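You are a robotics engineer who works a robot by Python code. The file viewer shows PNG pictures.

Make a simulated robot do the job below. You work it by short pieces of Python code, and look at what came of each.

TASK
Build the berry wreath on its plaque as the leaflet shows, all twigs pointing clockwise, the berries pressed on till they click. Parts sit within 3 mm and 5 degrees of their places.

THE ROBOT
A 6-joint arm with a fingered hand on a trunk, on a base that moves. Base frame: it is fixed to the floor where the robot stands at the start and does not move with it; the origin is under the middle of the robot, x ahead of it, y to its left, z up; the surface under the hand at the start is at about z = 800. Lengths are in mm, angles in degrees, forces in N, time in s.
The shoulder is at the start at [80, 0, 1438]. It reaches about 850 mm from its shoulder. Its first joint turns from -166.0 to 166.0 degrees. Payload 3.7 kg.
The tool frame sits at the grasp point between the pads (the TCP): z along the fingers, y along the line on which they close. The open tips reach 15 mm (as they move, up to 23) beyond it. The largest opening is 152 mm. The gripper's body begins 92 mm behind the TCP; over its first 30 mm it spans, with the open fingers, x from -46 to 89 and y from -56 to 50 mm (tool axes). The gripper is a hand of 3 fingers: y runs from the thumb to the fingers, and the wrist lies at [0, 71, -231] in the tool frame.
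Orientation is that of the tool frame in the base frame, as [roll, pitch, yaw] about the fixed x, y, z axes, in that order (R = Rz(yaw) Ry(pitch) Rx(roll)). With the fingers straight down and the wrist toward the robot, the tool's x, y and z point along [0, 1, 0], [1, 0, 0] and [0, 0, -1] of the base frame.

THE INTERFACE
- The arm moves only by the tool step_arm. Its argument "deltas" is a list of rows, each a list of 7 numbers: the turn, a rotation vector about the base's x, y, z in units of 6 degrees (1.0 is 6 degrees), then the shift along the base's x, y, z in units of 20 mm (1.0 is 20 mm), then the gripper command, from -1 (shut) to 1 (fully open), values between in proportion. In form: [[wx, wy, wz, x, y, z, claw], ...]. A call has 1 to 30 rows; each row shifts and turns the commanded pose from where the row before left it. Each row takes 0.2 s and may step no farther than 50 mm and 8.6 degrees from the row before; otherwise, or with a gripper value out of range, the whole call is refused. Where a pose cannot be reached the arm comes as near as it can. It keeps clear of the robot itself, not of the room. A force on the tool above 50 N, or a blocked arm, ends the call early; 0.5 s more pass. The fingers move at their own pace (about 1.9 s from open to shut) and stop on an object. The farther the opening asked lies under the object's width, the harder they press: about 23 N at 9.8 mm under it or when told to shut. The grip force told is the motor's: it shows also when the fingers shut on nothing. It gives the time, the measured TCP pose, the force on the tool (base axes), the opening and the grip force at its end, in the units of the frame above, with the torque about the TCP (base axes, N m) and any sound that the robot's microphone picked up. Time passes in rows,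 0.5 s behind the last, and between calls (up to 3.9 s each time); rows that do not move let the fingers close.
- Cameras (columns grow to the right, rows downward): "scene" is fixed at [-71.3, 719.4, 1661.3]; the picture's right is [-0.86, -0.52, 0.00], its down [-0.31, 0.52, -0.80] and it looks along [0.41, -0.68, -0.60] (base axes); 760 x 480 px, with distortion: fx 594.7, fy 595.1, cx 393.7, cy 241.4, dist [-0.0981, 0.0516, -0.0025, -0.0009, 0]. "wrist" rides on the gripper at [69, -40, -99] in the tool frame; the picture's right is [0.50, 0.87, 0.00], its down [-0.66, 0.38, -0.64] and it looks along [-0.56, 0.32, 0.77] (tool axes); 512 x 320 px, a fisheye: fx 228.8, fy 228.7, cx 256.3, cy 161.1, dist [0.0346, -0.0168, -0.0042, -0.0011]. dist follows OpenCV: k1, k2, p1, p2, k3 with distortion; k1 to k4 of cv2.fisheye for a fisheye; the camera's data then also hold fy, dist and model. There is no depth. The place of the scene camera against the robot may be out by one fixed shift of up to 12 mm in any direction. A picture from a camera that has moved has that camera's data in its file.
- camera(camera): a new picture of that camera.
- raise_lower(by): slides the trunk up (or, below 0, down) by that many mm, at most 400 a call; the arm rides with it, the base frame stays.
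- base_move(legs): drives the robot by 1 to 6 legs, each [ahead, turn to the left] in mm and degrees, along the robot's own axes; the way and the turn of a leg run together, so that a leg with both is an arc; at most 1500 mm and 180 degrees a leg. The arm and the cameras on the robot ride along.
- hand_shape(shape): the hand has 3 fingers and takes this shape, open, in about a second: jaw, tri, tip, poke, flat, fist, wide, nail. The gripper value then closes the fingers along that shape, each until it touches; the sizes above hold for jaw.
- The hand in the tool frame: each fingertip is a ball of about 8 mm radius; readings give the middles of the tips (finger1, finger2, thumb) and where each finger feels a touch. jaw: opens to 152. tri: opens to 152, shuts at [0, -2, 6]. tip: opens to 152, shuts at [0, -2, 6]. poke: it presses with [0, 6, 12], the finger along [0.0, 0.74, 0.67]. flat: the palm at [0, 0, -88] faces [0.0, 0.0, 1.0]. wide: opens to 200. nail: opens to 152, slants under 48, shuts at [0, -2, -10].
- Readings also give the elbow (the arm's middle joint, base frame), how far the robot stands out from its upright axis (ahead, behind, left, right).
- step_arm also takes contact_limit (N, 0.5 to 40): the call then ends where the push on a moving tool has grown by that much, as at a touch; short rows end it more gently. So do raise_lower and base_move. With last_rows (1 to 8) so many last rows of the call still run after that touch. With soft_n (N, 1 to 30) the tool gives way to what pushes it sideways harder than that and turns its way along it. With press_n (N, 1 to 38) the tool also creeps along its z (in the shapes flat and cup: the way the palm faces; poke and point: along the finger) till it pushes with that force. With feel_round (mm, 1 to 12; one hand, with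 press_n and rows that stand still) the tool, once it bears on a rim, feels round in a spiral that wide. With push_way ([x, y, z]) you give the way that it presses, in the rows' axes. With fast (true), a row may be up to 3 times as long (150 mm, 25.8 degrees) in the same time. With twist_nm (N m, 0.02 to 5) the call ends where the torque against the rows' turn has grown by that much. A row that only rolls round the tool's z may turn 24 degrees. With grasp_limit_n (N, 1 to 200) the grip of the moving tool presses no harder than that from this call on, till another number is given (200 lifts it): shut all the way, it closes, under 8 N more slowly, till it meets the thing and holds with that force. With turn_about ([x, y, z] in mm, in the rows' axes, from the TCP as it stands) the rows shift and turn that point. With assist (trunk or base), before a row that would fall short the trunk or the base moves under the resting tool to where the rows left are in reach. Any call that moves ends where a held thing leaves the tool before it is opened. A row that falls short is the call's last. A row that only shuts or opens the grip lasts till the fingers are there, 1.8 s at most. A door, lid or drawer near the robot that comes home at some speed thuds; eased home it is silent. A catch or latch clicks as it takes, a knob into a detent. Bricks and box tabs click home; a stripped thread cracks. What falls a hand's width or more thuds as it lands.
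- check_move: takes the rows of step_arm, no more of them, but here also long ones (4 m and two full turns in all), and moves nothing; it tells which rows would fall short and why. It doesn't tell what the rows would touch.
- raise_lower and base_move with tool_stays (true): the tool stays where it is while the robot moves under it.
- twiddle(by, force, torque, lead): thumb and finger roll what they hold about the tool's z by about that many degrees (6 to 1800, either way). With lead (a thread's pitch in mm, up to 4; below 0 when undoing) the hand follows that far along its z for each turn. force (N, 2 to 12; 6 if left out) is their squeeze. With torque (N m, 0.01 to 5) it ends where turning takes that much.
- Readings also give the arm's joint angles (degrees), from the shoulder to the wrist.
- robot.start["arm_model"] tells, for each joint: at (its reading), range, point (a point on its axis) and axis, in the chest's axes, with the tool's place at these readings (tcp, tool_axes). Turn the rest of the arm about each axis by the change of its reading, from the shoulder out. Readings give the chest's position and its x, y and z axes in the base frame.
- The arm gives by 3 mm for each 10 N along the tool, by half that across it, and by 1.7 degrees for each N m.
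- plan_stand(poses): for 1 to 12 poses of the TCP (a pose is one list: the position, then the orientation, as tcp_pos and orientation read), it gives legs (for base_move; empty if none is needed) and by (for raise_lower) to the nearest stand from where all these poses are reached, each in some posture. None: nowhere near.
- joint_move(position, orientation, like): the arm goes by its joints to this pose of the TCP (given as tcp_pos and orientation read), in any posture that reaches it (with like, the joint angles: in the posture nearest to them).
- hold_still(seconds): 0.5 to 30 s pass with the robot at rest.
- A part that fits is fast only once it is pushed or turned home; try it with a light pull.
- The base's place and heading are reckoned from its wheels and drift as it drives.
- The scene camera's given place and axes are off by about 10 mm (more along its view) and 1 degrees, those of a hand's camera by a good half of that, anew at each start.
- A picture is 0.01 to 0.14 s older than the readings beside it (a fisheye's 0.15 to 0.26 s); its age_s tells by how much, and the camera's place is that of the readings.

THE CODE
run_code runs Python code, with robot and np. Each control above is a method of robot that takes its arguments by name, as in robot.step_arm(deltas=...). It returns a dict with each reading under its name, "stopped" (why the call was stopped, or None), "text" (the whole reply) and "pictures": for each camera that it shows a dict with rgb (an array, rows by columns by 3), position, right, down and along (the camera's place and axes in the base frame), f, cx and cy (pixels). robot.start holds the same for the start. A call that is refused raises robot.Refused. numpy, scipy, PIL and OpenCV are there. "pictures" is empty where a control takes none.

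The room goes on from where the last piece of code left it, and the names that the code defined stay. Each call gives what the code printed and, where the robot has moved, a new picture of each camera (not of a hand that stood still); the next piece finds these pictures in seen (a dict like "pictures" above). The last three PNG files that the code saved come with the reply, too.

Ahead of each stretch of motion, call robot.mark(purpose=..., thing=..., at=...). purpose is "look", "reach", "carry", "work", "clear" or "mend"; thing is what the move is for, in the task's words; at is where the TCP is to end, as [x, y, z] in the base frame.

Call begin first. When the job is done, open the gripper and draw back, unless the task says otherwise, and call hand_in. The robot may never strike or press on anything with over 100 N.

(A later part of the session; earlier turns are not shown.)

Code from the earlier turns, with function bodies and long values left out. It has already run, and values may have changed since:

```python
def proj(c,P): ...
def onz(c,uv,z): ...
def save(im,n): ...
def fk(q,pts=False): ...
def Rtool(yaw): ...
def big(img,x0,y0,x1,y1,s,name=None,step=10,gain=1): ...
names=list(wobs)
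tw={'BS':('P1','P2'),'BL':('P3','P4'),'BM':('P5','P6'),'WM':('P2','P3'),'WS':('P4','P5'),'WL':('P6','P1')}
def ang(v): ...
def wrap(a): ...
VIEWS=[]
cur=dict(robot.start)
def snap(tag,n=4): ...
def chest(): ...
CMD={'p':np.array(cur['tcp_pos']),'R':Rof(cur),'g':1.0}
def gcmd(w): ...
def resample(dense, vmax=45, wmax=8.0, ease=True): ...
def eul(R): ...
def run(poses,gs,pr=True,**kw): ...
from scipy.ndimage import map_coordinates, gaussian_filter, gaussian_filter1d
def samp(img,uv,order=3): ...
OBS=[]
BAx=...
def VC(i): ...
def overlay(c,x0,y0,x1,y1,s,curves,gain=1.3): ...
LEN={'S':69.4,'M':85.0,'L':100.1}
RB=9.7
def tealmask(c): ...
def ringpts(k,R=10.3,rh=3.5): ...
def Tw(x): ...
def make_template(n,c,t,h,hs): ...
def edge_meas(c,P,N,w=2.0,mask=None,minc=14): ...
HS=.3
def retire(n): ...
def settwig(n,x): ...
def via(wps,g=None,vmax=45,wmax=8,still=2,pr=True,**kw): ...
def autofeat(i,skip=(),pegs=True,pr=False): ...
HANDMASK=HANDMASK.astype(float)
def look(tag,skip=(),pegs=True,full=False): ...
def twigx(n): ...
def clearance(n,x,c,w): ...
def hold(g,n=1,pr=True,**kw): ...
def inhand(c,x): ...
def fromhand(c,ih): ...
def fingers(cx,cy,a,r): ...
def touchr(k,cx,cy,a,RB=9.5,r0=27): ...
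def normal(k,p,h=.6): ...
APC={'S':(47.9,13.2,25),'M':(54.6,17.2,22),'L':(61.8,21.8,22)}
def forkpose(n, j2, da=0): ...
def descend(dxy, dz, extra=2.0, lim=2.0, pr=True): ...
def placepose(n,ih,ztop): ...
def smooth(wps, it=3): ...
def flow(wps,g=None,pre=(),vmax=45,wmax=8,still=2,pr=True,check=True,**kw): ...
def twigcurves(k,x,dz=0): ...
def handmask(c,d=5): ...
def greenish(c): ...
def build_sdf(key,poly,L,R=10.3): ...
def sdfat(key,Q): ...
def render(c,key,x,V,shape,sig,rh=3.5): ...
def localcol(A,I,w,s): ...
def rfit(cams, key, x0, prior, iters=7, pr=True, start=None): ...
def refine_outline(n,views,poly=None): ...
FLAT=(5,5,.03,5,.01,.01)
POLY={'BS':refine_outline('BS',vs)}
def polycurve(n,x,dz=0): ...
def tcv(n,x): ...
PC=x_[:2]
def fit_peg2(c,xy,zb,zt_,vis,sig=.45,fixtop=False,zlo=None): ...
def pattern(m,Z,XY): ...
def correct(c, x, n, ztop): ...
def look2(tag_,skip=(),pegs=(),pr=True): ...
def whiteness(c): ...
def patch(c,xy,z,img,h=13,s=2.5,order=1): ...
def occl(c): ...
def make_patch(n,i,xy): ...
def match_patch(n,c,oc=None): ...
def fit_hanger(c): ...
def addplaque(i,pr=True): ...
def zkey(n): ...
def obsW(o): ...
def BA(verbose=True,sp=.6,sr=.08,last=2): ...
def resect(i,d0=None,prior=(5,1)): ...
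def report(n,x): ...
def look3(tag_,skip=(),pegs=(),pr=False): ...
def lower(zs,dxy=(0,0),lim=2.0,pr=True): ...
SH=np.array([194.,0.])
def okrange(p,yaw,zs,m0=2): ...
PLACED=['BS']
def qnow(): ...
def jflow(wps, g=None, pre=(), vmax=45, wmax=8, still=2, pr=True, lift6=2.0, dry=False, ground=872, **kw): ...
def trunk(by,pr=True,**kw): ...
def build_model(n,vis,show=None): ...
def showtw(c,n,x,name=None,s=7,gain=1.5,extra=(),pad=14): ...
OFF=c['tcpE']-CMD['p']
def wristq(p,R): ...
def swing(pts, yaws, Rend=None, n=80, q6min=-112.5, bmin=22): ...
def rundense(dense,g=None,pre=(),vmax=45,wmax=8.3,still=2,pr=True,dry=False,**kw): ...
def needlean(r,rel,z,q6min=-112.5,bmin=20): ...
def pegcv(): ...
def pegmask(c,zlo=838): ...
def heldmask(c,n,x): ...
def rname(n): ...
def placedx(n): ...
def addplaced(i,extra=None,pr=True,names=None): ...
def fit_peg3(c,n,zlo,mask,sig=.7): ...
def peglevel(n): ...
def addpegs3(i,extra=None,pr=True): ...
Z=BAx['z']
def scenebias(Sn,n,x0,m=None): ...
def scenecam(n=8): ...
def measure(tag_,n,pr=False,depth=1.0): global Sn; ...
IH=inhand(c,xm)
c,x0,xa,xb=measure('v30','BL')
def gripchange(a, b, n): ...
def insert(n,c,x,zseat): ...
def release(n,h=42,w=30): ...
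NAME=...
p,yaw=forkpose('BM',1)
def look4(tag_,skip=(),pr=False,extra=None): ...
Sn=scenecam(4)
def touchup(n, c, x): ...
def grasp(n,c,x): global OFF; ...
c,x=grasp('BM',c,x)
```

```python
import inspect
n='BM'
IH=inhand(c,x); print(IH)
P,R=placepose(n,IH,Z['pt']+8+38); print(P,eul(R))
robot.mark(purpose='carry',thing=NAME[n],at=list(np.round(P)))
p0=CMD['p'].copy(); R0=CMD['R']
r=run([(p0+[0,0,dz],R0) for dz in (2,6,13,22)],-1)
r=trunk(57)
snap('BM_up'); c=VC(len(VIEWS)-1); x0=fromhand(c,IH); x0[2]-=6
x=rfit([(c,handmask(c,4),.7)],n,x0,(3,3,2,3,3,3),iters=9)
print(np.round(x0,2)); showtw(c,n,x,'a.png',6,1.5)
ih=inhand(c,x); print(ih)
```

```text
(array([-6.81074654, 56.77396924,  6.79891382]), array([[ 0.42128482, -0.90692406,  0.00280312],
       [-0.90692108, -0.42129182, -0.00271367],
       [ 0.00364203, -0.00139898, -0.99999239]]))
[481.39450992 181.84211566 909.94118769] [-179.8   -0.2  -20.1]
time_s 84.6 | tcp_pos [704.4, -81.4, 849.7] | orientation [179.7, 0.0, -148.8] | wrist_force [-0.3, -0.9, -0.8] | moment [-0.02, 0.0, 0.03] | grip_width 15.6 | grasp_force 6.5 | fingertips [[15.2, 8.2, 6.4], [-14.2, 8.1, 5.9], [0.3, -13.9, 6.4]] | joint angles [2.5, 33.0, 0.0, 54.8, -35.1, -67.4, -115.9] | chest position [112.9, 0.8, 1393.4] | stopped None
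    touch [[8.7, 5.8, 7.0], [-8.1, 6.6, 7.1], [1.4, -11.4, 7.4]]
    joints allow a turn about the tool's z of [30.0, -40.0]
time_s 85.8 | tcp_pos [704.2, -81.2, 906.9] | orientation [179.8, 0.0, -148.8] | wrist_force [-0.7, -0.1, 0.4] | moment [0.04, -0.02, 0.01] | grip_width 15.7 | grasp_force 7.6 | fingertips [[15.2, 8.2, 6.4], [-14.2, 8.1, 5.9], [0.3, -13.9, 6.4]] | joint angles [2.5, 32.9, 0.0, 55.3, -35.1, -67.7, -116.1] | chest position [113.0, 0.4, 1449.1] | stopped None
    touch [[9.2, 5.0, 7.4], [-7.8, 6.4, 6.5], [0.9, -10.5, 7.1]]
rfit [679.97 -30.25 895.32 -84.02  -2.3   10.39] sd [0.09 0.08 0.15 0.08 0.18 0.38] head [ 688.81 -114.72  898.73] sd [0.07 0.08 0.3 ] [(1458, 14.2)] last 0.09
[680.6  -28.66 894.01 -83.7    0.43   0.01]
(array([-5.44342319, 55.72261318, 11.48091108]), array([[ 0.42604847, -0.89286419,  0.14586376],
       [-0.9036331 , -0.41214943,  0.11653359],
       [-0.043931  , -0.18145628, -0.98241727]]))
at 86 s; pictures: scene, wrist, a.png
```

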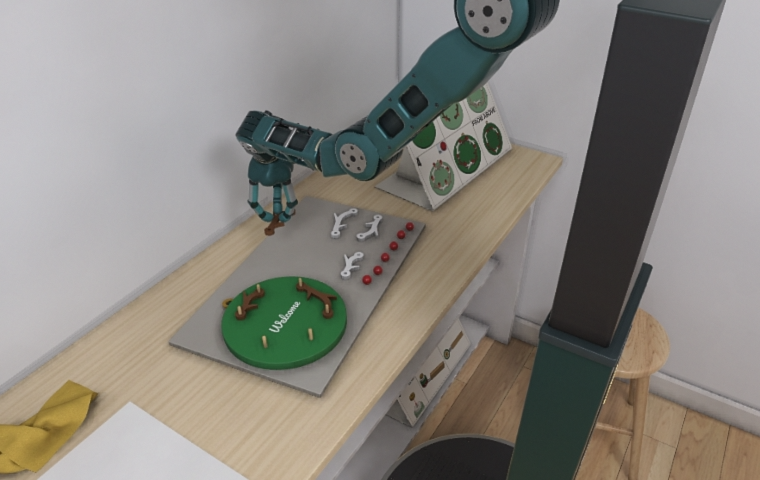

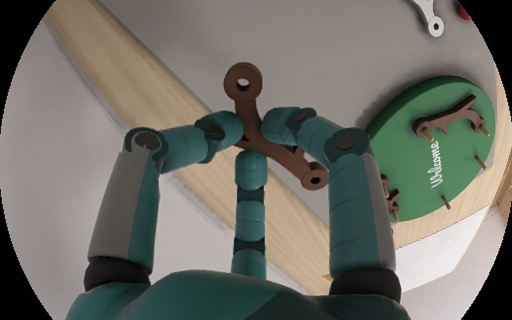

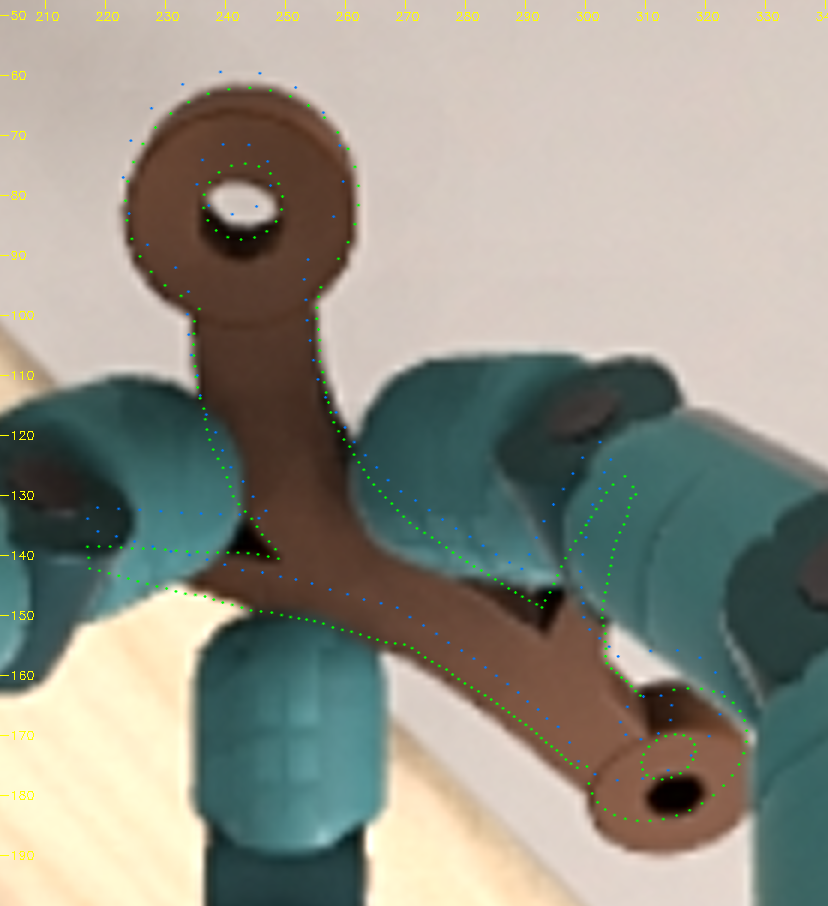

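```python
x00=fromhand(c,IH)
res=[]
for dz in (0,-2,-4):
    x0=x00.copy(); x0[2]+=dz
    res.append(rfit([(c,handmask(c,4),.7)],n,x0,(3,3,3,3,3,3),iters=12))
print(np.round(x00,2))
x=res[0]
showtw(c,n,x,'a.png',6,1.5)
Sn=scenecam(); xb=rfit([(c,handmask(c,3),.7),(Sn,handmask(Sn,3),.7)],n,x,(2,2,2,2,2,2),iters=8)
showtw(Sn,n,xb,'b.png',14,1.5)
print(inhand(c,x))
```

```text
rfit [680.3  -29.13 900.65 -83.57   0.7    0.07] sd [0.04 0.03 0.05 0.03 0.08 0.19] head [ 689.83 -113.59  899.62] sd [0.03 0.03 0.13] [(1618, 9.1)] last 0.0
rfit [680.3  -29.13 900.65 -83.57   0.69   0.07] sd [0.04 0.03 0.05 0.03 0.08 0.19] head [ 689.83 -113.59  899.62] sd [0.03 0.03 0.13] [(1622, 9.1)] last 0.0
rfit [680.3  -29.14 900.64 -83.56   0.68   0.08] sd [0.04 0.03 0.05 0.03 0.08 0.19] head [ 689.82 -113.59  899.63] sd [0.03 0.03 0.13] [(1620, 9.2)] last 0.02
[680.6  -28.66 900.01 -83.7    0.43   0.01]
rfit [680.36 -29.08 900.61 -83.57   0.82   0.01] sd [0.04 0.02 0.04 0.03 0.05 0.13] head [ 689.87 -113.54  899.4 ] sd [0.02 0.02 0.08] [(1679, 9.1), (280, 7.6)] last 0.02
(array([-6.3167071 , 56.5275912 ,  6.15832331]), array([[ 0.41917487, -0.90788781,  0.00567025],
       [-0.90786785, -0.41920619, -0.00649116],
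       [ 0.00827025, -0.00242691, -0.99996286]]))
at 86 s; pictures: a.png, b.png
```

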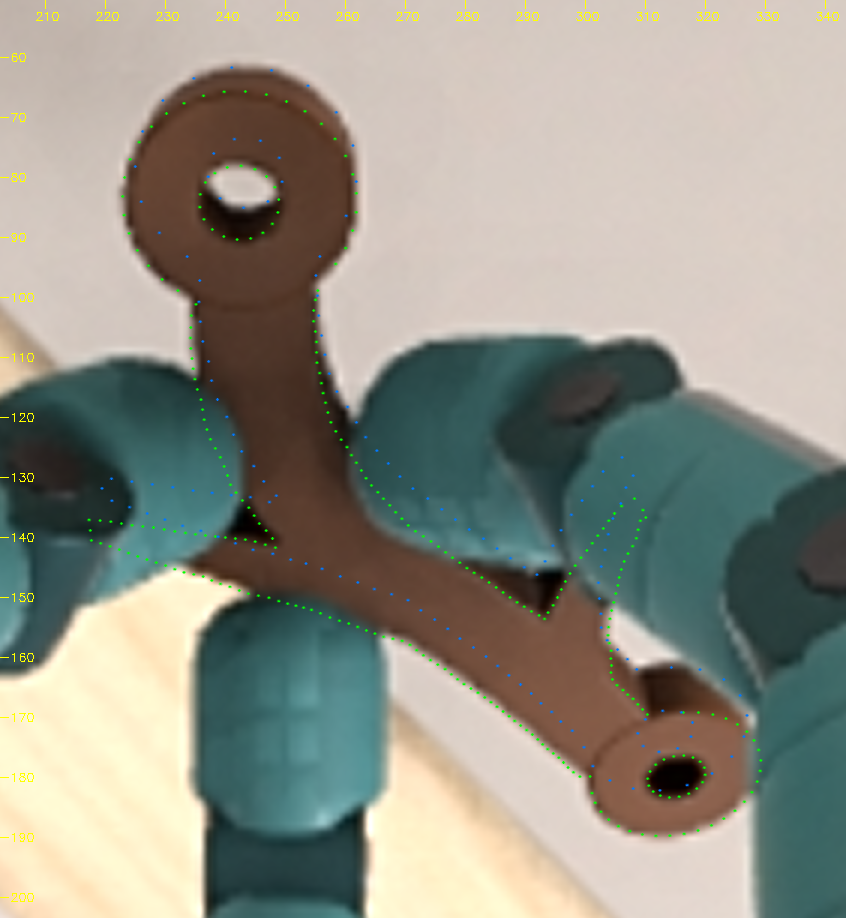

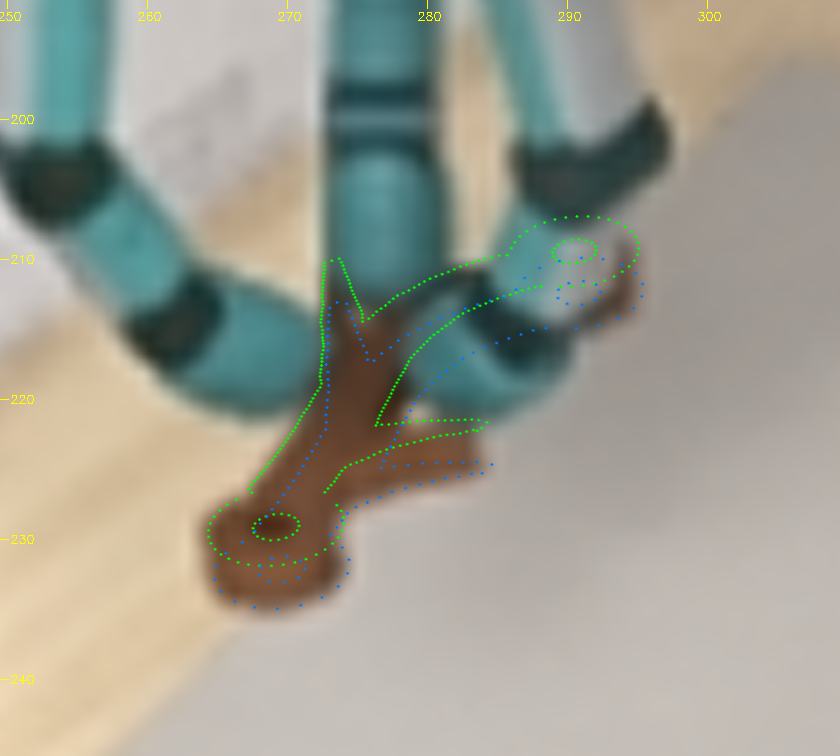

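```python
IH=inhand(c,xb)
P,R=placepose(n,IH,Z['pt']+8+38); print(P,eul(R)); yE=ang(R[:,0])
p0=CMD['p'].copy()
for pts,yaws in [([p0,(690,-10,908),(650,110,908),(575,200,908),P],[211.2,160,100,35,yE])]:
    dense=swing(pts,yaws,R)
    ps=rundense(dense,dry=True,still=3)
```

```text
[481.00194879 181.68114039 909.69600956] [-179.5   -0.3  -20.2]
max lean 25.5 ends [0. 0. 0. 0.]
rows 34 min z 905.5 camera x 643
[704. -73. 906.] [-180.     0.  -153.3] [   8.   47.    0.   33.   -2. -114.   -3.] 42.9
[699. -50. 906.] [-179.8    0.5 -169.6] [   7.   47.    0.   33.    9. -113.   14.] 34.6
[692. -26. 907.] [179.9   2.6 174.1] [   7.   46.    0.   33.   19. -108.   31.] 18.4
[684.   0. 907.] [178.2   4.5 157.9] [  6.  47.   0.  29.  29. -99.  44.] 0.0
[675.  28. 908.] [175.8   4.8 141.5] [  5.  35.   0.  52.  37. -98.  64.] 0.0
[665.  53. 908.] [168.8   6.5 126.5] [  3.  23.   0.  71.  41. -89.  78.] 0.0
[655.  75. 908.] [157.6   5.9 113.5] [  2.  12.   0.  84.  46. -74.  82.] 0.0
[641. 102. 908.] [154.8  -1.8  99.4] [ -3.   5.   0.  89.  48. -59.  95.] 0.0
[626. 128. 908.] [157.1  -9.8  85.1] [ -8.   1.   0.  93.  42. -46. 114.] 0.0
[609. 149. 908.] [164.  -14.5  69.6] [-15.  -1.   0.  96.  24. -38. 146.] 0.0
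[592. 164. 908.] [173.2 -12.   54.1] [-22.   2.   0.  98.   1. -45. 172.] 29.8
[575. 175. 908.] [179.2  -4.5  40. ] [-28.   8.   0.  96. -13. -61. 172.] 113.5
[552. 182. 909.] [-179.6   -0.5   24.3] [-33.  13.   0.  92. -25. -73. 172.] 187.3
[527. 186. 909.] [-179.5   -0.3    8. ] [-37.  17.   0.  89. -34. -83. 172.] 252.5
[501. 185. 909.] [-179.5   -0.3   -8.4] [-38.  20.   0.  84. -39. -93. 172.] 306.9
[481. 182. 910.] [-179.5   -0.3  -20.2] [-37.  23.   0.  81. -41. -99. 172.] 341.6
[481. 182. 910.] [-179.5   -0.3  -20.2] [-37.  23.   0.  81. -41. -99. 172.] 341.6
every row is in reach
fingertips at the last pose, as now bent (base frame): [[498.0, 169.0, 905.0], [470.0, 178.0, 905.0], [490.0, 195.0, 905.0]]
at 86 s; pictures: scene, wrist
```

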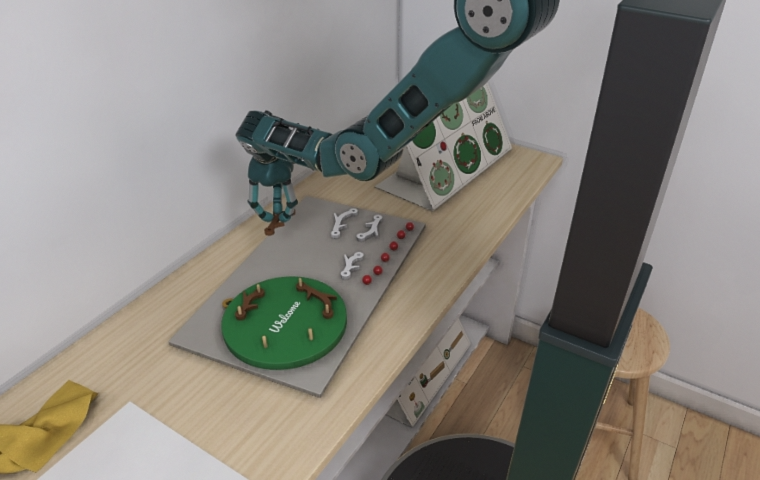

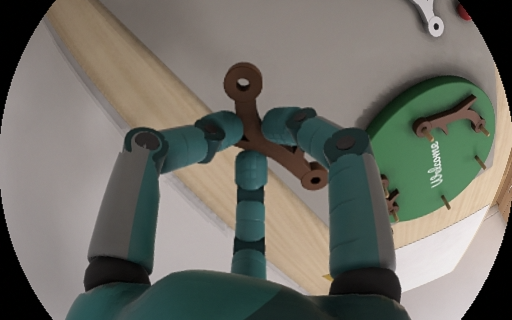

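```python
print(qnow(), chest(), SH, fk(qnow())[0]+chest(), eul(fk(qnow())[1]), CMD)
```

```text
[   2.5   32.9    0.    55.3  -35.1  -67.7 -116.1] [ 113.2    0.3 1449.1] [194.   0.] [704.0930948  -80.0557446  907.59392358] [-180.     0.1  -27.6] {'p': array([705.54966307, -79.5996214 , 905.26818416]), 'R': array([[-0.85555362, -0.5177142 , -0.        ],
       [-0.5177142 ,  0.85555362,  0.        ],
       [ 0.        ,  0.        , -1.        ]]), 'g': -1}
at 86 s; pictures: none, as the robot has not moved
```

```python
import types
used={}
for k,f in list(globals().items()):
    if isinstance(f,types.FunctionType):
        def names(co):
            s=set(co.co_names)
            for cc in co.co_consts:
                if isinstance(cc,types.CodeType): s|=names(cc)
            return s
        for nm in names(f.__code__):
            if nm in globals() and not isinstance(globals()[nm],(types.FunctionType,types.ModuleType,type)): used.setdefault(nm,[]).append(k)
print({k:len(v) for k,v in used.items()})
print(used['R0'])
am=robot.start['arm_model']; print(am['tool_axes'])
R0=np.array(am['tool_axes'],float).T
print(eul(fk(qnow())[1]),cur['orientation'])
```

```text
{'robot': 8, 'JP': 1, 'q0': 1, 'act': 2, 'JA': 1, 'T0': 1, 'R0': 1, 'JR': 3, 'rng': 1, 'p5_0': 2, 'wt': 2, 'L1': 2, 'L2': 2, 'p2_0': 2, 'a7t': 2, 'CZ': 2, 'tw': 6, 'est': 1, 'gl': 1, 'DEL': 1, 'LOG': 1, 'cur': 7, 'VIEWS': 15, 'CH': 1, 'CMD': 20, 'x': 8, 'OBS': 16, 'MR': 2, 'MP': 2, 'BAx': 34, 'EXTRA': 1, 'ZK': 1, 'S0': 3, 'Z0': 1, 'PC': 2, 'LEN': 18, 'OUT': 6, 'APP': 1, 'LONE': 1, 'TIPE': 1, 'OLD': 1, 'HANDMASK': 9, 'RB': 1, 'APC': 2, 'OFF': 2, 'GS': 2, 'SDF': 2, 'GX0': 2, 'GY0': 2, 'TH': 1, 'HS': 2, 'POLY': 4, 'PAT': 1, 'HREF': 3, 'SH': 3, 'FLAT': 1, 'Sh': 1, 'ALLP': 3, 'PLACED': 3, 'SB': 1, 'IH': 2, 'Sn':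 1, 'NAME': 1}
['fk']
[[-0.0003, 1.0, -0.0005], [1.0, 0.0003, 0.0012], [0.0012, -0.0005, -1.0]]
[ 179.8   -0.  -148.7] [179.8, 0.0, -148.8]
at 86 s; pictures: none, as the robot has not moved
```

```python
pS=CMD['p'].copy()
cands=[([pS,(690,-30,903),(660,40,901),(630,170,903),P],[211.2,165,100,40,yE]),
       ([pS,(685,-50,903),(665,0,901),(650,130,901),(560,185,905),P],[211.2,175,110,50,5,yE]),
       ([pS,(680,-60,903),(670,-20,900),(665,90,900),(570,175,905),P],[211.2,175,110,40,0,yE]),
       ([pS,(690,-60,900),(690,-20,897),(680,100,897),(580,180,903),P],[211.2,175,110,45,0,yE])]
for pts,yaws in cands:
    dense=swing(pts,yaws,R); print(len(resample(dense,45,8.3)))
dense=swing(*cands[2],R)
ps=rundense(dense,dry=True,still=3)
```

```text
max lean 8.5 ends [0. 0. 0. 0.]
30
max lean 8.5 ends [0. 0. 0. 0.]
30
max lean 9.5 ends [0. 0. 0. 0.]
30
max lean 14.0 ends [0. 0. 0. 0.]
30
max lean 9.5 ends [0. 0. 0. 0.]
rows 33 min z 900.2 camera x 681
[703. -77. 905.] [-180.    -0.  -153.2] [   2.   34.    0.   53.  -37.  -70. -111.] 0.0
[693. -68. 904.] [-179.9    0.3 -169.3] [ -0.  36.   0.  49. -40. -79. -95.] 0.0
[686. -59. 903.] [-179.9    2.1  174.7] [ -1.  37.   0.  46. -40. -88. -79.] 0.0
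[680. -48. 902.] [178.8   4.6 158.8] [ -2.  38.   0.  44. -37. -95. -64.] 0.0
[676. -37. 902.] [176.2   6.  142.8] [  -2.   39.    0.   42.  -31. -101.  -49.] 0.0
[673. -23. 901.] [173.4   5.5 126.7] [  -2.   41.    0.   40.  -23. -106.  -34.] 0.0
[671.  -8. 901.] [171.4   3.4 110.7] [  -2.   42.    0.   37.  -13. -108.  -19.] 0.0
[669.  11. 900.] [170.7   0.5  94.9] [  -2.   43.    0.   36.   -2. -110.   -3.] 0.0
[666.  32. 900.] [171.3  -2.6  79.1] [  -2.   42.    0.   39.    9. -110.   13.] 0.0
[659.  56. 900.] [173.7  -4.6  63.2] [  -2.   40.    0.   42.   20. -109.   30.] 0.0
[648.  83. 901.] [177.7  -3.7  47.3] [  -3.   37.    0.   46.   30. -107.   48.] 0.0
[629. 112. 902.] [-179.8   -0.9   31.6] [  -6.   33.    0.   55.   37. -103.   68.] 0.0
[599. 141. 904.] [-179.6   -0.3   15.6] [ -9.  23.   0.  71.  41. -97.  88.] 0.0
[555. 165. 906.] [-179.6   -0.3   -0.5] [-14.  13.   0.  88.  39. -88. 108.] 0.0
[496. 180. 909.] [-179.5   -0.3  -16.6] [-21.   1.   0. 103.  31. -78. 129.] 0.0
[481. 182. 910.] [-179.5   -0.3  -20.2] [-23.  -2.   0. 107.  29. -76. 134.] 0.0
[481. 182. 910.] [-179.5   -0.3  -20.2] [-23.  -2.   0. 107.  29. -76. 134.] 0.0
every row is in reach
fingertips at the last pose, as now bent (base frame): [[491.0, 167.0, 905.0], [464.0, 178.0, 905.0], [484.0, 194.0, 906.0]]
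at 86 s; pictures: scene, wrist
```

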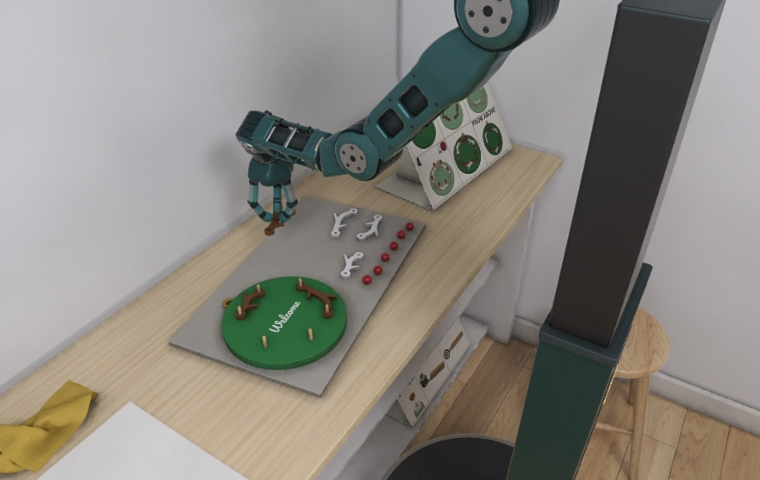

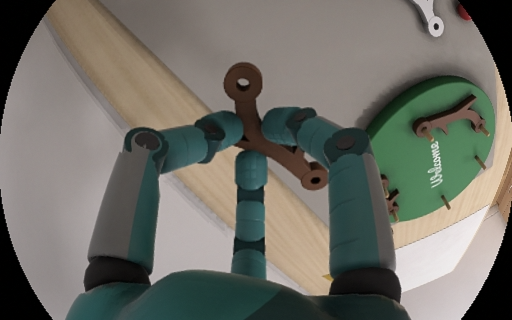

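```python
dense=swing(*cands[1],R)
r=rundense(dense,still=3)
c,x0,xa,xb=measure('BM_over',n)
```

```text
max lean 8.5 ends [0. 0. 0. 0.]
rows 33 min z 901.2 camera x 658
time_s 91.3 | tcp_pos [589.6, 157.5, 905.0] | orientation [-179.3, 0.1, 23.4] | wrist_force [-0.1, -0.3, -0.6] | moment [0.0, 0.04, -0.04] | grip_width 16.9 | grasp_force 7.0 | fingertips [[14.3, 8.0, 6.2], [-14.2, 8.1, 5.9], [-0.5, -14.6, 4.8]] | joint angles [-11.9, 24.1, 0.0, 70.1, 40.6, -100.9, 84.0] | chest position [113.4, 0.3, 1449.1] | stopped None
    touch [[9.4, 6.6, 7.2], [-9.0, 7.5, 6.2], [2.2, -10.7, 6.6]]
    joints allow a turn about the tool's z of [80.0, -30.0]
time_s 93.6 | tcp_pos [480.1, 179.8, 911.8] | orientation [-179.6, -0.4, -20.1] | wrist_force [-0.1, 0.1, -0.2] | moment [-0.04, -0.01, -0.02] | grip_width 16.7 | grasp_force 7.1 | fingertips [[14.3, 8.0, 6.2], [-14.2, 8.1, 5.9], [-0.5, -14.6, 4.8]] | joint angles [-23.4, -2.3, 0.0, 107.9, 28.6, -76.8, 134.0] | chest position [112.8, 0.4, 1449.1] | stopped None
    mean force [0.24, -0.14, -0.06]
    touch [[8.6, 6.4, 8.0], [-7.6, 5.8, 7.7], [1.6, -11.9, 7.5]]
    joints allow a turn about the tool's z of [30.0, -60.0]
resect [-0.27 -0.6  -0.16 -0.01 -0.01 -0.  ] WSt(0.2,0.2) H1(-0.1,-0.0) H2(0.2,0.2) H3(0.1,0.2) R1BLt(-0.3,-0.4) R1BLh(-0.3,-0.3) P3(0.5,0.2) P3T(0.5,0.2)
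tcpE [479.64 179.8  911.95] [-179.6   -0.4  -20.1] cmd [481.   181.68 909.7 ] [-179.5   -0.3  -20.2] off [-1.36 -1.89  2.25]
by grip: hole mouths minus pegs: tail [-1.26 -1.93] head [-1.39 -1.89] over peg tops [40.35 40.25]
rfit [454.17 129.24 903.97  45.26  -0.96  -2.56] sd [0.06 0.04 0.07 0.04 0.12 0.22] head [513.99 189.6  905.4 ] sd [0.08 0.03 0.22] [(1680, 8.7)] last 0.07
hole mouths minus pegs: tail [-1.   -1.77] head [-1.31 -1.55] over peg tops [39.01 40.44]
rfit [454.31 129.28 904.15  45.24  -1.04  -2.59] sd [0.04 0.03 0.05 0.03 0.06 0.14] head [514.15 189.63 905.68] sd [0.06 0.03 0.12] [(1686, 8.6), (274, 7.0)] last 0.05
hole mouths minus pegs: tail [-0.84 -1.72] head [-1.14 -1.53] over peg tops [39.19 40.72]
at 94 s; pictures: scene, wrist, a.png, b.png
```

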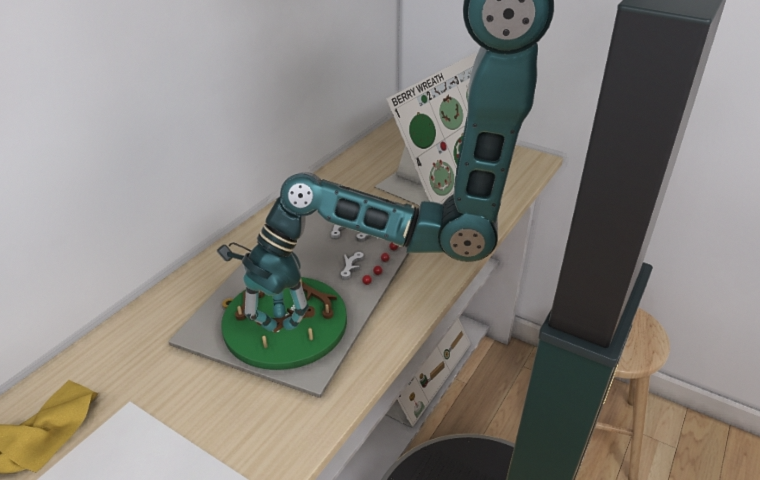

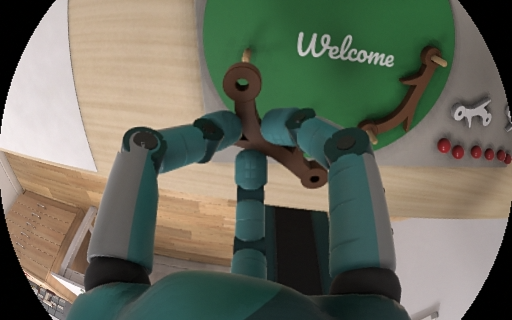

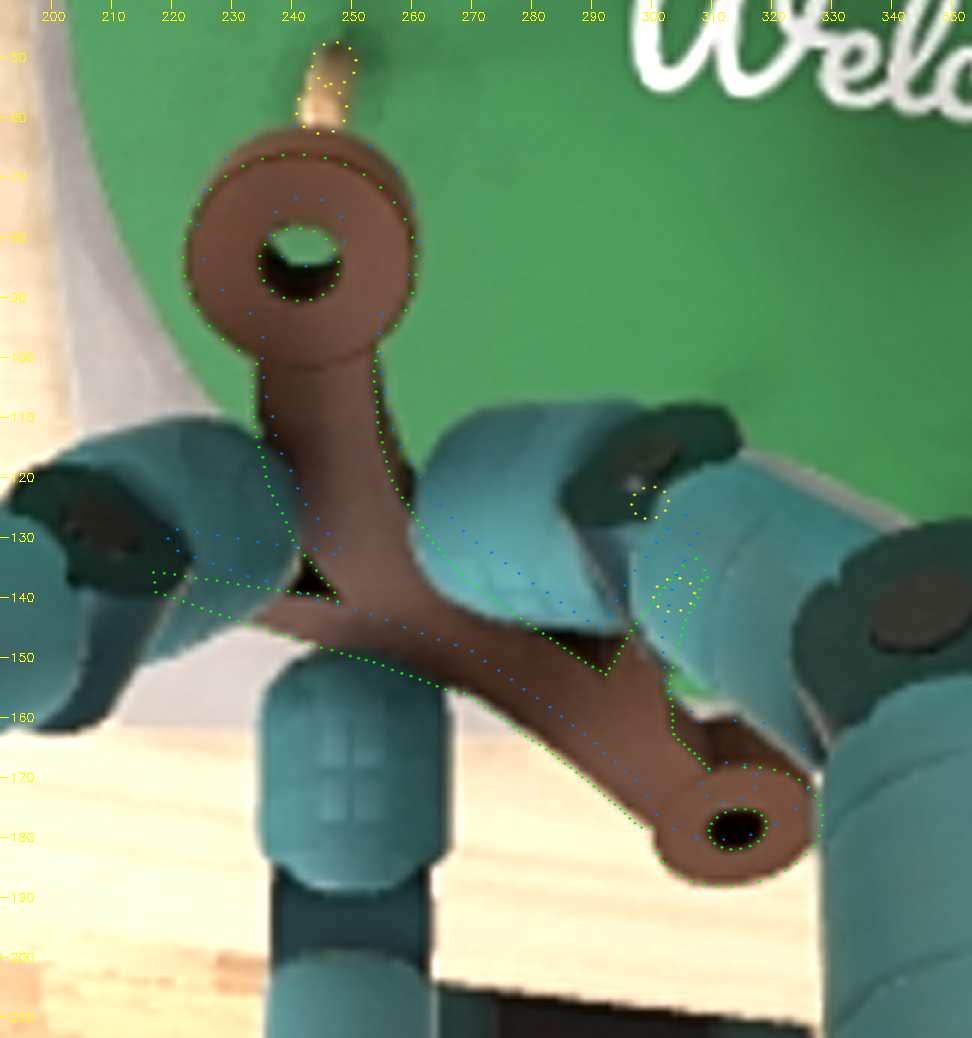

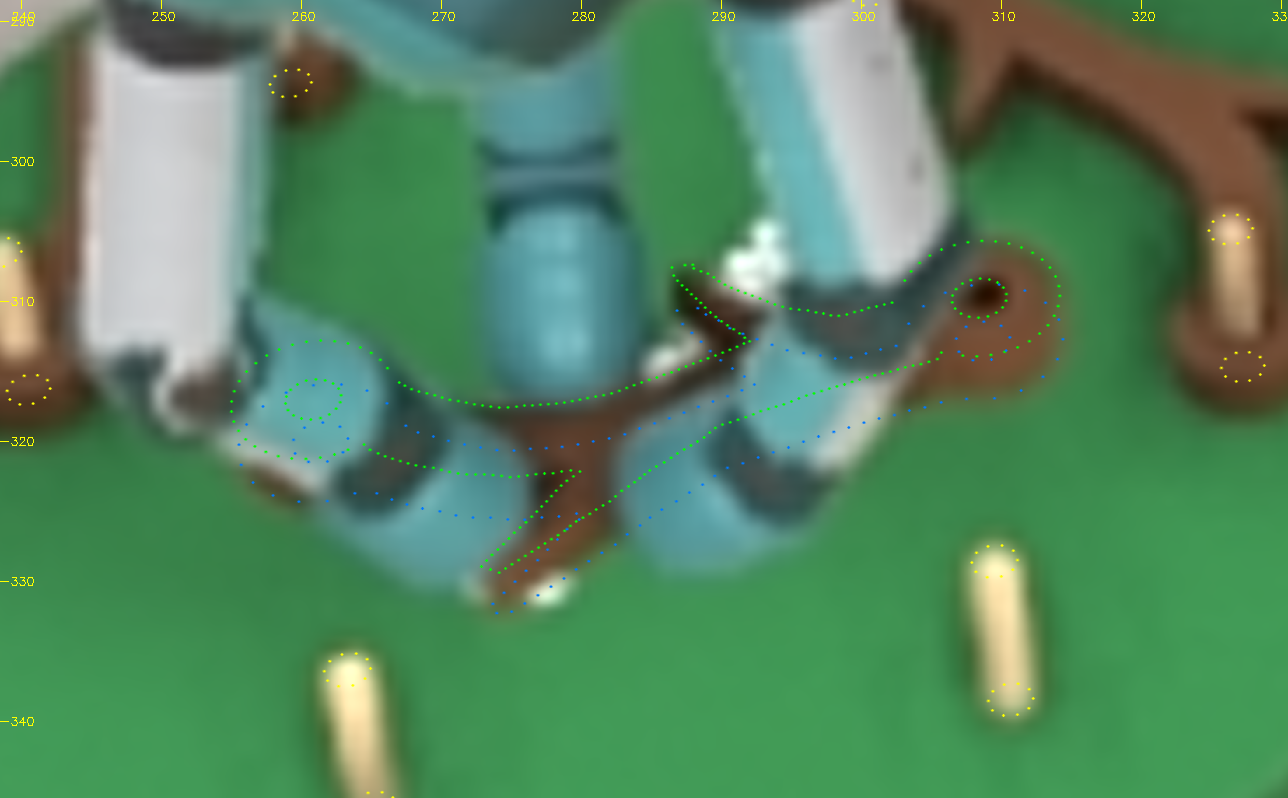

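```python
xm=.3*xa+.7*xb; IH=inhand(c,xm)
P,R=correct(c,xm,n,Z['pt']+8+3); print(P,eul(R))
robot.mark(purpose='carry',thing=NAME[n],at=list(np.round(P)))
r=via([(P,R)],vmax=14,wmax=3,still=3)
c,x0,xa,xb=measure('BM_near',n)
```

```text
[482.80355764 183.03588149 873.40200171] [-179.3    2.4  -20.4]
time_s 95.0 | tcp_pos [482.0, 182.2, 879.5] | orientation [-179.2, 2.3, -20.5] | wrist_force [0.3, 0.1, -0.2] | moment [0.02, -0.05, 0.01] | grip_width 3.2 | grasp_force 0.0 | fingertips [[8.8, 5.1, 5.2], [-9.3, 5.0, 5.9], [-0.3, -10.5, 6.1]] | joint angles [-22.1, -1.2, 0.0, 99.2, 31.9, -71.9, 130.5] | chest position [112.7, 0.4, 1449.1] | stopped stopped in row 5: the held thing left the tool; the commanded pose is now the measured one
    joints allow a turn about the tool's z of [30.0, -70.0]
    stopped in row 5 the held thing left the tool; the commanded pose is now the measured one
resect [-0.51  0.18 -1.4   0.05 -0.05 -0.03] WSt(-0.2,0.0) H1(0.0,0.1) H2(-0.0,0.1) H3(0.1,0.0) R1BLt(0.4,-0.9) R1BLh(-0.8,-0.4) P3(0.3,0.3) P3T(0.5,0.4)
tcpE [481.27 182.79 877.58] [-179.1    2.3  -20.5] cmd [482.  182.2 879.5] [-179.2    2.3  -20.5] off [-0.73  0.59 -1.92]
by grip: hole mouths minus pegs: tail [-0.27  1.82] head [-0.11  1.57] over peg tops [4.61 5.08]
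rfit [457.76 133.24 869.68  44.21  -5.12   1.23] sd [0.22 0.13 0.25 0.15 0.38 0.76] head [518.44 192.28 877.27] sd [0.27 0.1  0.74] [(1248, 10.7)] last 0.28
hole mouths minus pegs: tail [2.64 3.02] head [3.18 1.9 ] over peg tops [ 4.75 12.33]
rfit [457.19 132.93 869.01  44.78  -3.54   0.92] sd [0.13 0.11 0.17 0.11 0.18 0.75] head [517.41 192.69 874.26] sd [0.11 0.08 0.26] [(1231, 10.8), (225, 5.7)] last 0.16
hole mouths minus pegs: tail [1.94 2.53] head [2.02 2.13] over peg tops [4.06 9.31]
at 95 s; pictures: scene, wrist, a.png, b.png
```

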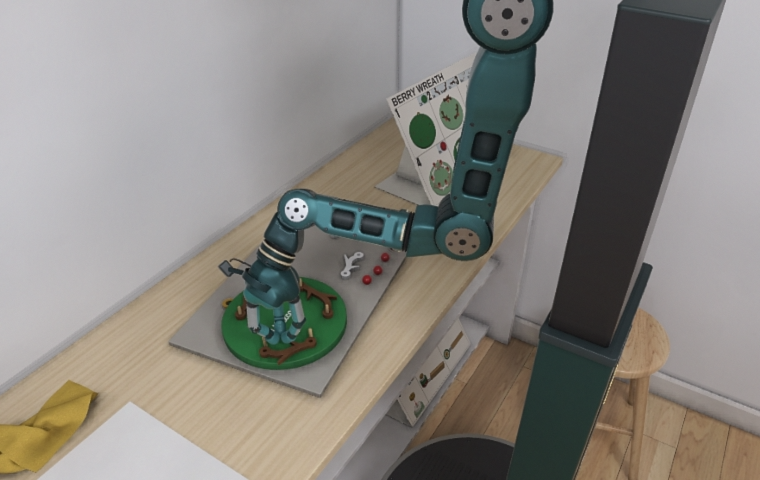

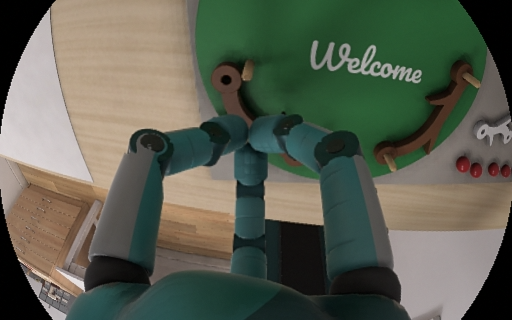

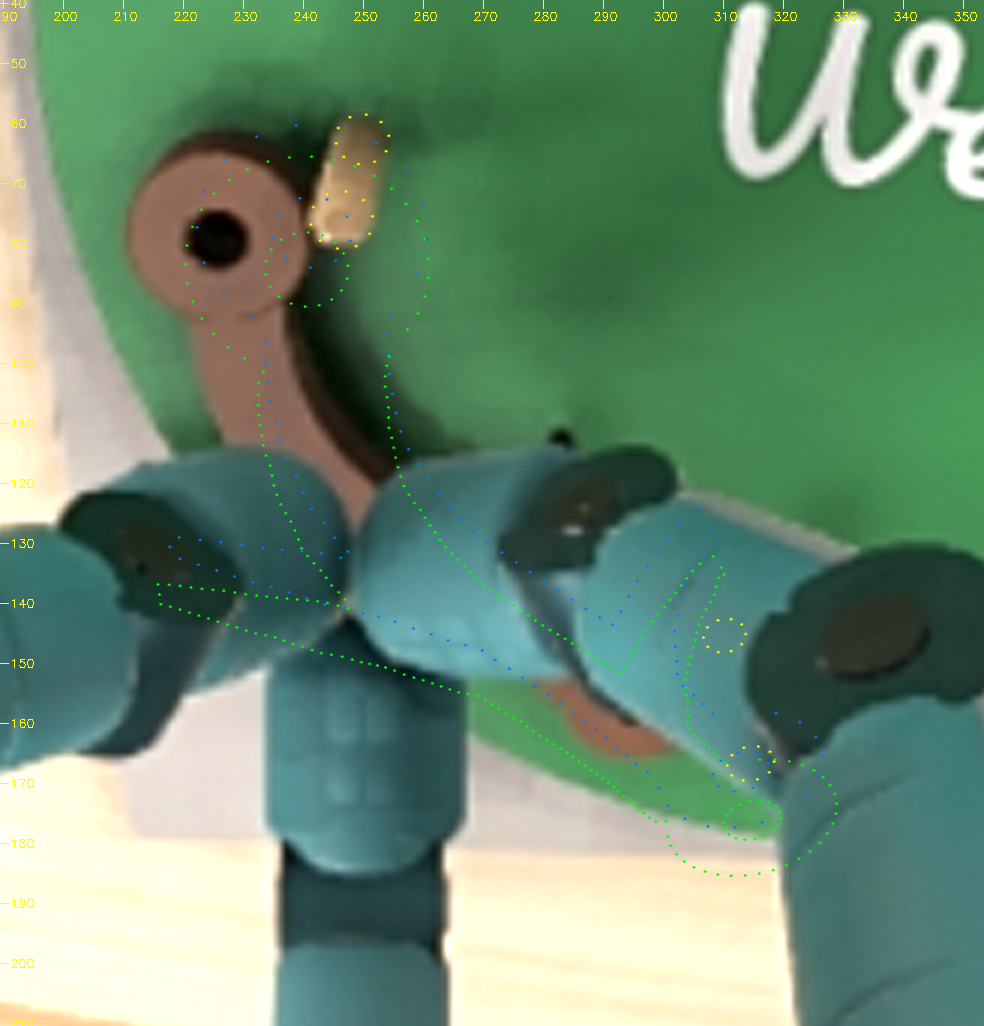

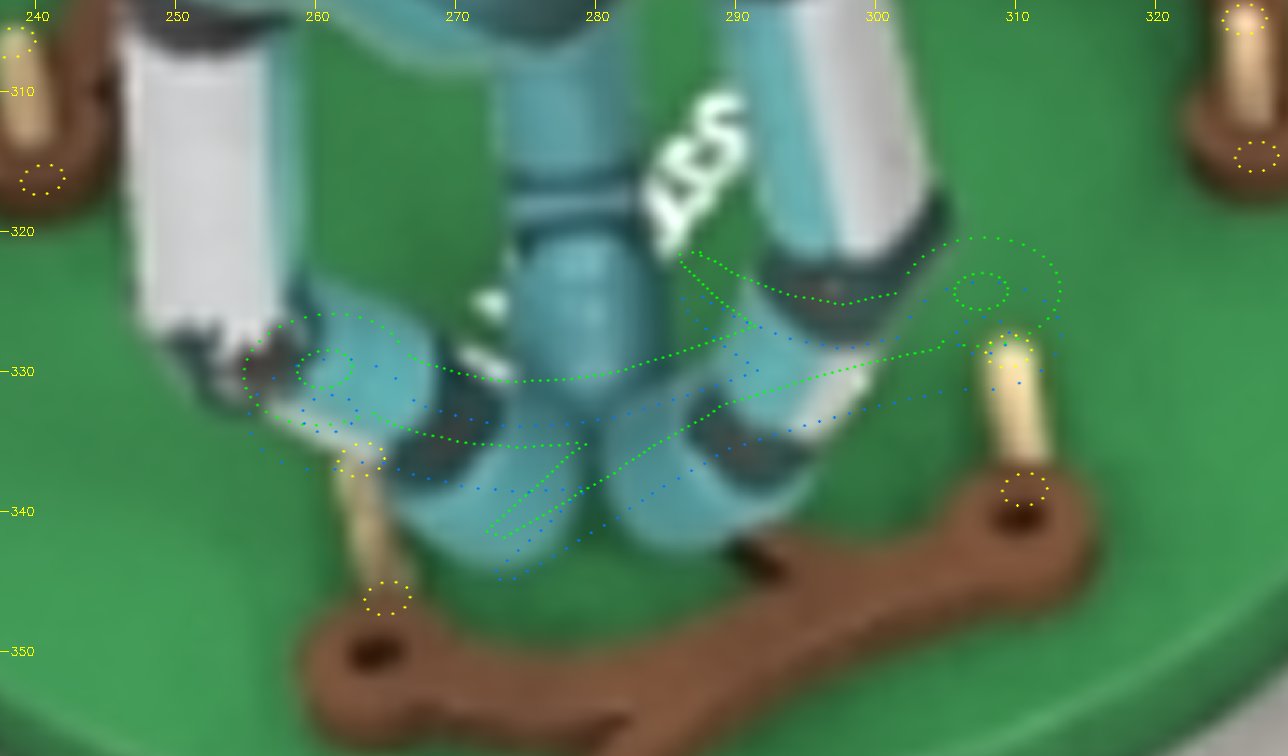

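```python
n='BM'
i=len(VIEWS)-1
OBS[:]=[o for o in OBS if o[0]!=i]; BAx['d'].pop(i,None)
c=look4('BM_fell',(n,),True)
Sn=scenecam()
zt=Z['l1']
h=onz(c,np.array([[225.5,79.3]]),zt)[0]; t=onz(Sn,np.array([[310.2,340.5]]),zt)[0]; h2=onz(Sn,np.array([[264.5,350.2]]),zt)[0]; print(t,h,h2,np.linalg.norm(h-t))
x0=np.r_[t[:2],zt,ang(h[:2]-t[:2]),0,0]
x=rfit([(c,handmask(c,4),.7),(Sn,handmask(Sn,3),.7)],n,x0,(3,3,.05,3,.05,.05),iters=9); report(n,x)
showtw(c,n,x,'a.png',7,1.5,pegcv()); showtw(Sn,n,x,'b.png',14,1.5,pegcv())
print(APC, RB)
o,R=Tw(x); cx,cy,a=APC['M']; G=o+R@np.array([cx,cy,0]); yw=wrap(x[3]+a+120+150); print(G,yw)
for k in ('P5','P6'):
    d=BAx['xy'][k]-G[:2]; dl=Rtool(yw).T@np.r_[d,0]; print(k,np.linalg.norm(d),dl,ang(dl[:2]))
print(PC, np.linalg.norm(G[:2]-PC[:2]))
```

```text
features ['WSt']
39 [('H1', [0.54, -0.16], 0.18), ('H2', [0.62, -0.22], 0.11), ('H3', [0.49, -0.14], 0.11)]
  placed BL [-0.4  -1.79  0.01  0.49] 0.72
  peg P3 [ 0.56 -1.33] 2.93 155 [0.12 0.55 0.1 ]
  peg P6 [-0.07  0.05] 2.98 149 [0.1  0.05 0.05]
resect [-0.57  0.03 -1.66  0.03 -0.04 -0.01] WSt(-0.2,0.1) H1(-0.1,0.1) H2(-0.0,0.1) H3(0.1,-0.0) R1BLt(0.5,-0.9) R1BLh(-0.9,-0.3) P3(0.3,0.3) P3T(0.5,0.4) P6(0.1,-0.1) P6T(0.0,0.0)
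tcpE [481.21 182.64 877.32] [-179.2    2.3  -20.5] cmd [482.  182.2 879.5] [-179.2    2.3  -20.5] off [-0.79  0.44 -2.18]
[447.99110837 141.29790409 838.74891925] [504.19779459 205.03167731 838.74891925] [504.50471507 204.43939832 838.74891925] 84.97755836411966
rfit [447.4  141.56 838.77  48.23  -0.01  -0.02] sd [0.05 0.04 0.04 0.05 0.04 0.05] head [504.02 204.95 838.78] sd [0.03 0.02 0.06] [(1042, 5.9), (810, 4.7)] last 0.01
hole mouths minus pegs: tail [-8.11 10.72] head [-11.62  13.95] over peg tops [-26.2  -26.19]
{'S': (47.9, 13.2, 25), 'M': (54.6, 17.2, 22), 'L': (61.8, 21.8, 22)} 9.7
[470.94490107 193.74196358 838.76906811] -19.774556786866697
P5 64.76177824583009 [ 6.75628861 64.40838832  0.        ] 84.01170735612973
P6 44.7894796361503 [ 42.99695837 -12.54428383  -0.        ] -16.26450818237664
[536.5356004  109.14940704] 107.04223680919023
at 95 s; pictures: a.png, b.png
```

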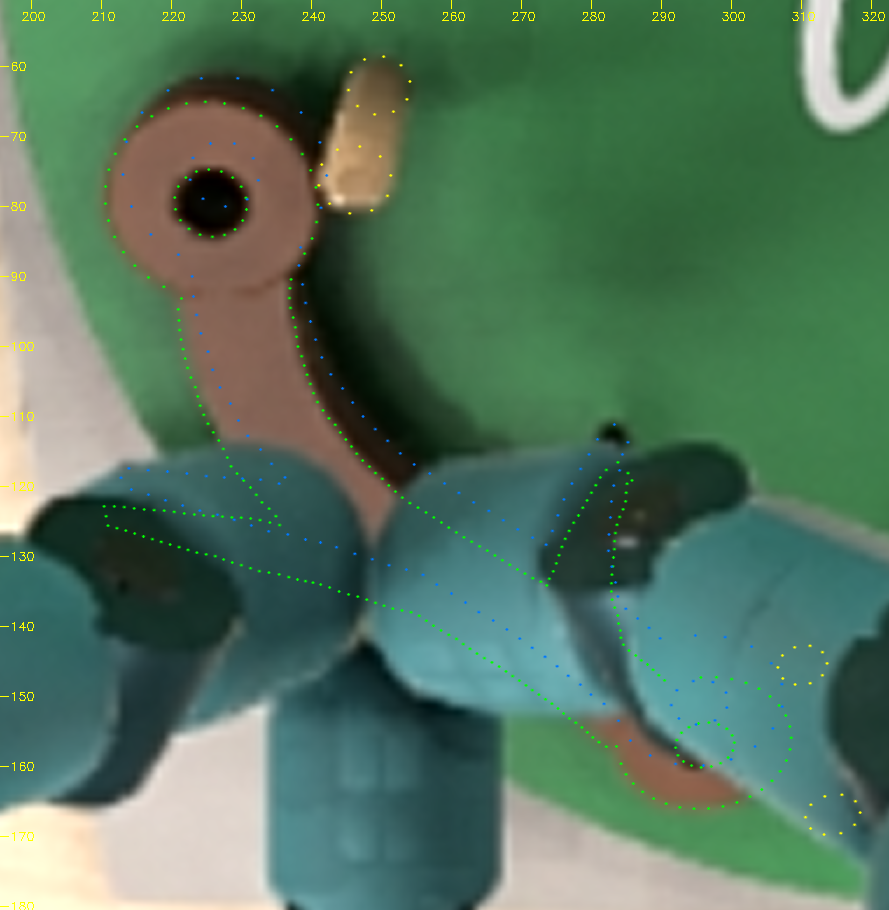

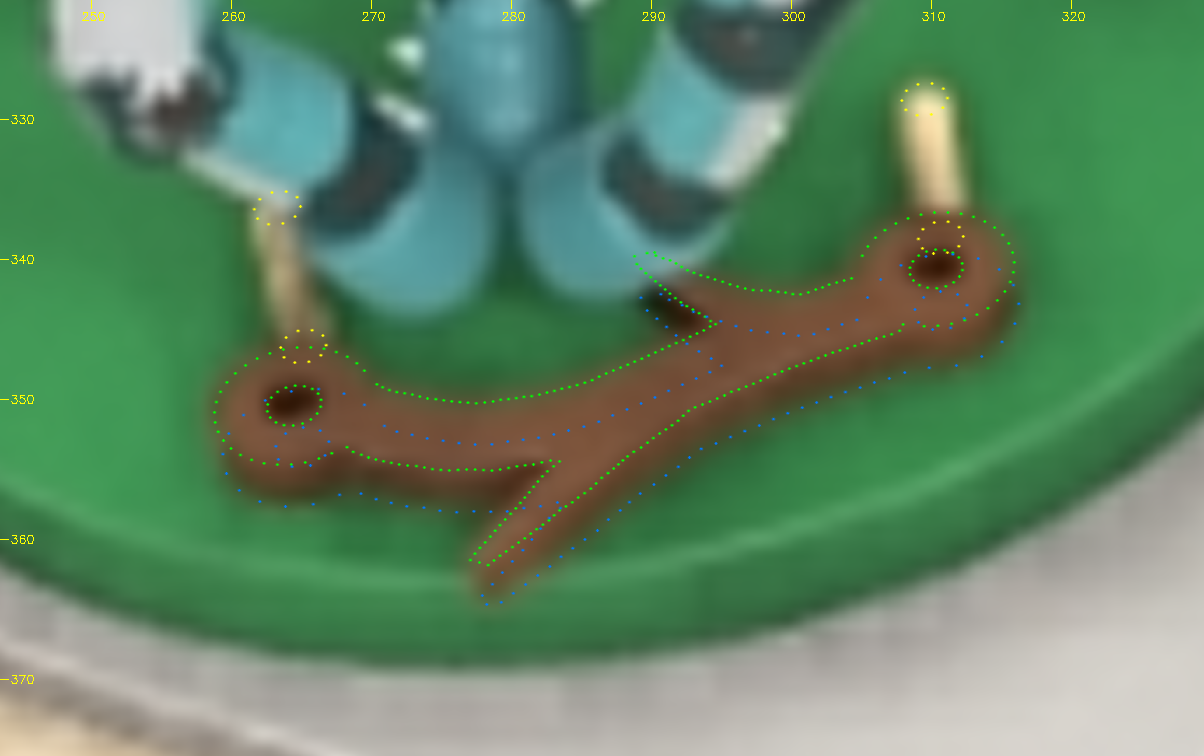

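```python
BAx['xy']['BMt']=x[:2].copy(); BAx['xy']['BMh']=(o+R[:,0]*LEN['M'])[:2].copy(); xBM=x.copy()
tmp=(BAx['xy'].pop('BMt'),BAx['xy'].pop('BMh'))
Pg=np.r_[G[:2],Z['l1']+20.5]
robot.mark(purpose='mend',thing=NAME[n],at=list(np.round(np.r_[G[:2],Z['l1']+8.5])))
r=via([(Pg-np.array([-1.0,-0.5,1.5]),yw)],g=gcmd(30),vmax=12,wmax=2,still=3)
c=look4('BM_hover2',(n,),True,heldmask(VC(len(VIEWS)-1),n,xBM)*0)
x=rfit([(c,handmask(c,5),.7)],n,xBM,FLAT); print(np.round(x-xBM,2)); clearance(n,x,c,30)
showtw(c,n,x,'a.png',6,1.5,pegcv(),25)
```

```text
time_s 96.6 | tcp_pos [470.9, 192.6, 856.8] | orientation [179.7, -0.4, -19.8] | wrist_force [0.8, 0.2, -0.4] | moment [-0.01, -0.04, -0.01] | grip_width 29.3 | grasp_force 0.1 | fingertips [[19.5, 11.0, 6.0], [-19.7, 11.9, 5.9], [0.7, -23.1, 6.3]] | joint angles [-27.0, -2.5, 0.0, 96.3, 28.6, -65.4, 131.1] | chest position [112.8, 0.4, 1449.1] | stopped None
    mean force [0.03, 0.07, -0.32]
    joints allow a turn about the tool's z of [30.0, -90.0]
features []
40 [('H1', [0.48, -0.36], 0.22), ('H2', [0.38, 0.55], 0.09), ('H3', [0.36, 0.11], 0.09)]
  placed BL [-0.27 -0.7   0.02  0.34] 0.79
  peg P3 [ 0.   -0.25] 2.85 160 [0.1  0.5  0.09]
  peg P4 [ 0.31 -0.19] 2.88 148 [0.39 0.61 0.12]
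  peg P5 [ 0.09 -0.84] 2.95 91 [0.34 0.29 0.19]
  peg P6 [-0.   -0.97] 2.91 167 [0.05 0.03 0.03]
resect [-0.33  0.78 -0.07 -0.02 -0.03  0.11] H1(-0.2,0.1) H2(0.0,0.2) H3(0.0,0.1) R1BLt(0.2,-0.2) R1BLh(-0.1,-0.6) P3(0.4,0.3) P3T(0.3,0.3) P4(0.4,0.3) P4T(0.4,0.3) P5(-0.0,-0.1) P5T(-0.0,-0.1) P6(-0.1,-0.5) P6T(-0.1,-0.6)
tcpE [470.97 193.49 857.03] [179.7  -0.4 -19.6] cmd [471.94 194.24 857.75] [180.    0.  -19.8] off [-0.97 -0.76 -0.72]
rfit [447.45 141.44 838.74  48.18  -0.01  -0.02] sd [0.03 0.03 0.03 0.03 0.01 0.01] head [504.12 204.78 838.75] sd [0.02 0.02 0.03] [(1871, 6.1)] last 0.0
[ 0.05 -0.13 -0.03 -0.04  0.   -0.  ]
clearance f1,f2,thumb [4.9, 4.7, 2.7] centre [54.5 17.2 18.3]
at 97 s; pictures: scene, wrist, a.png
```

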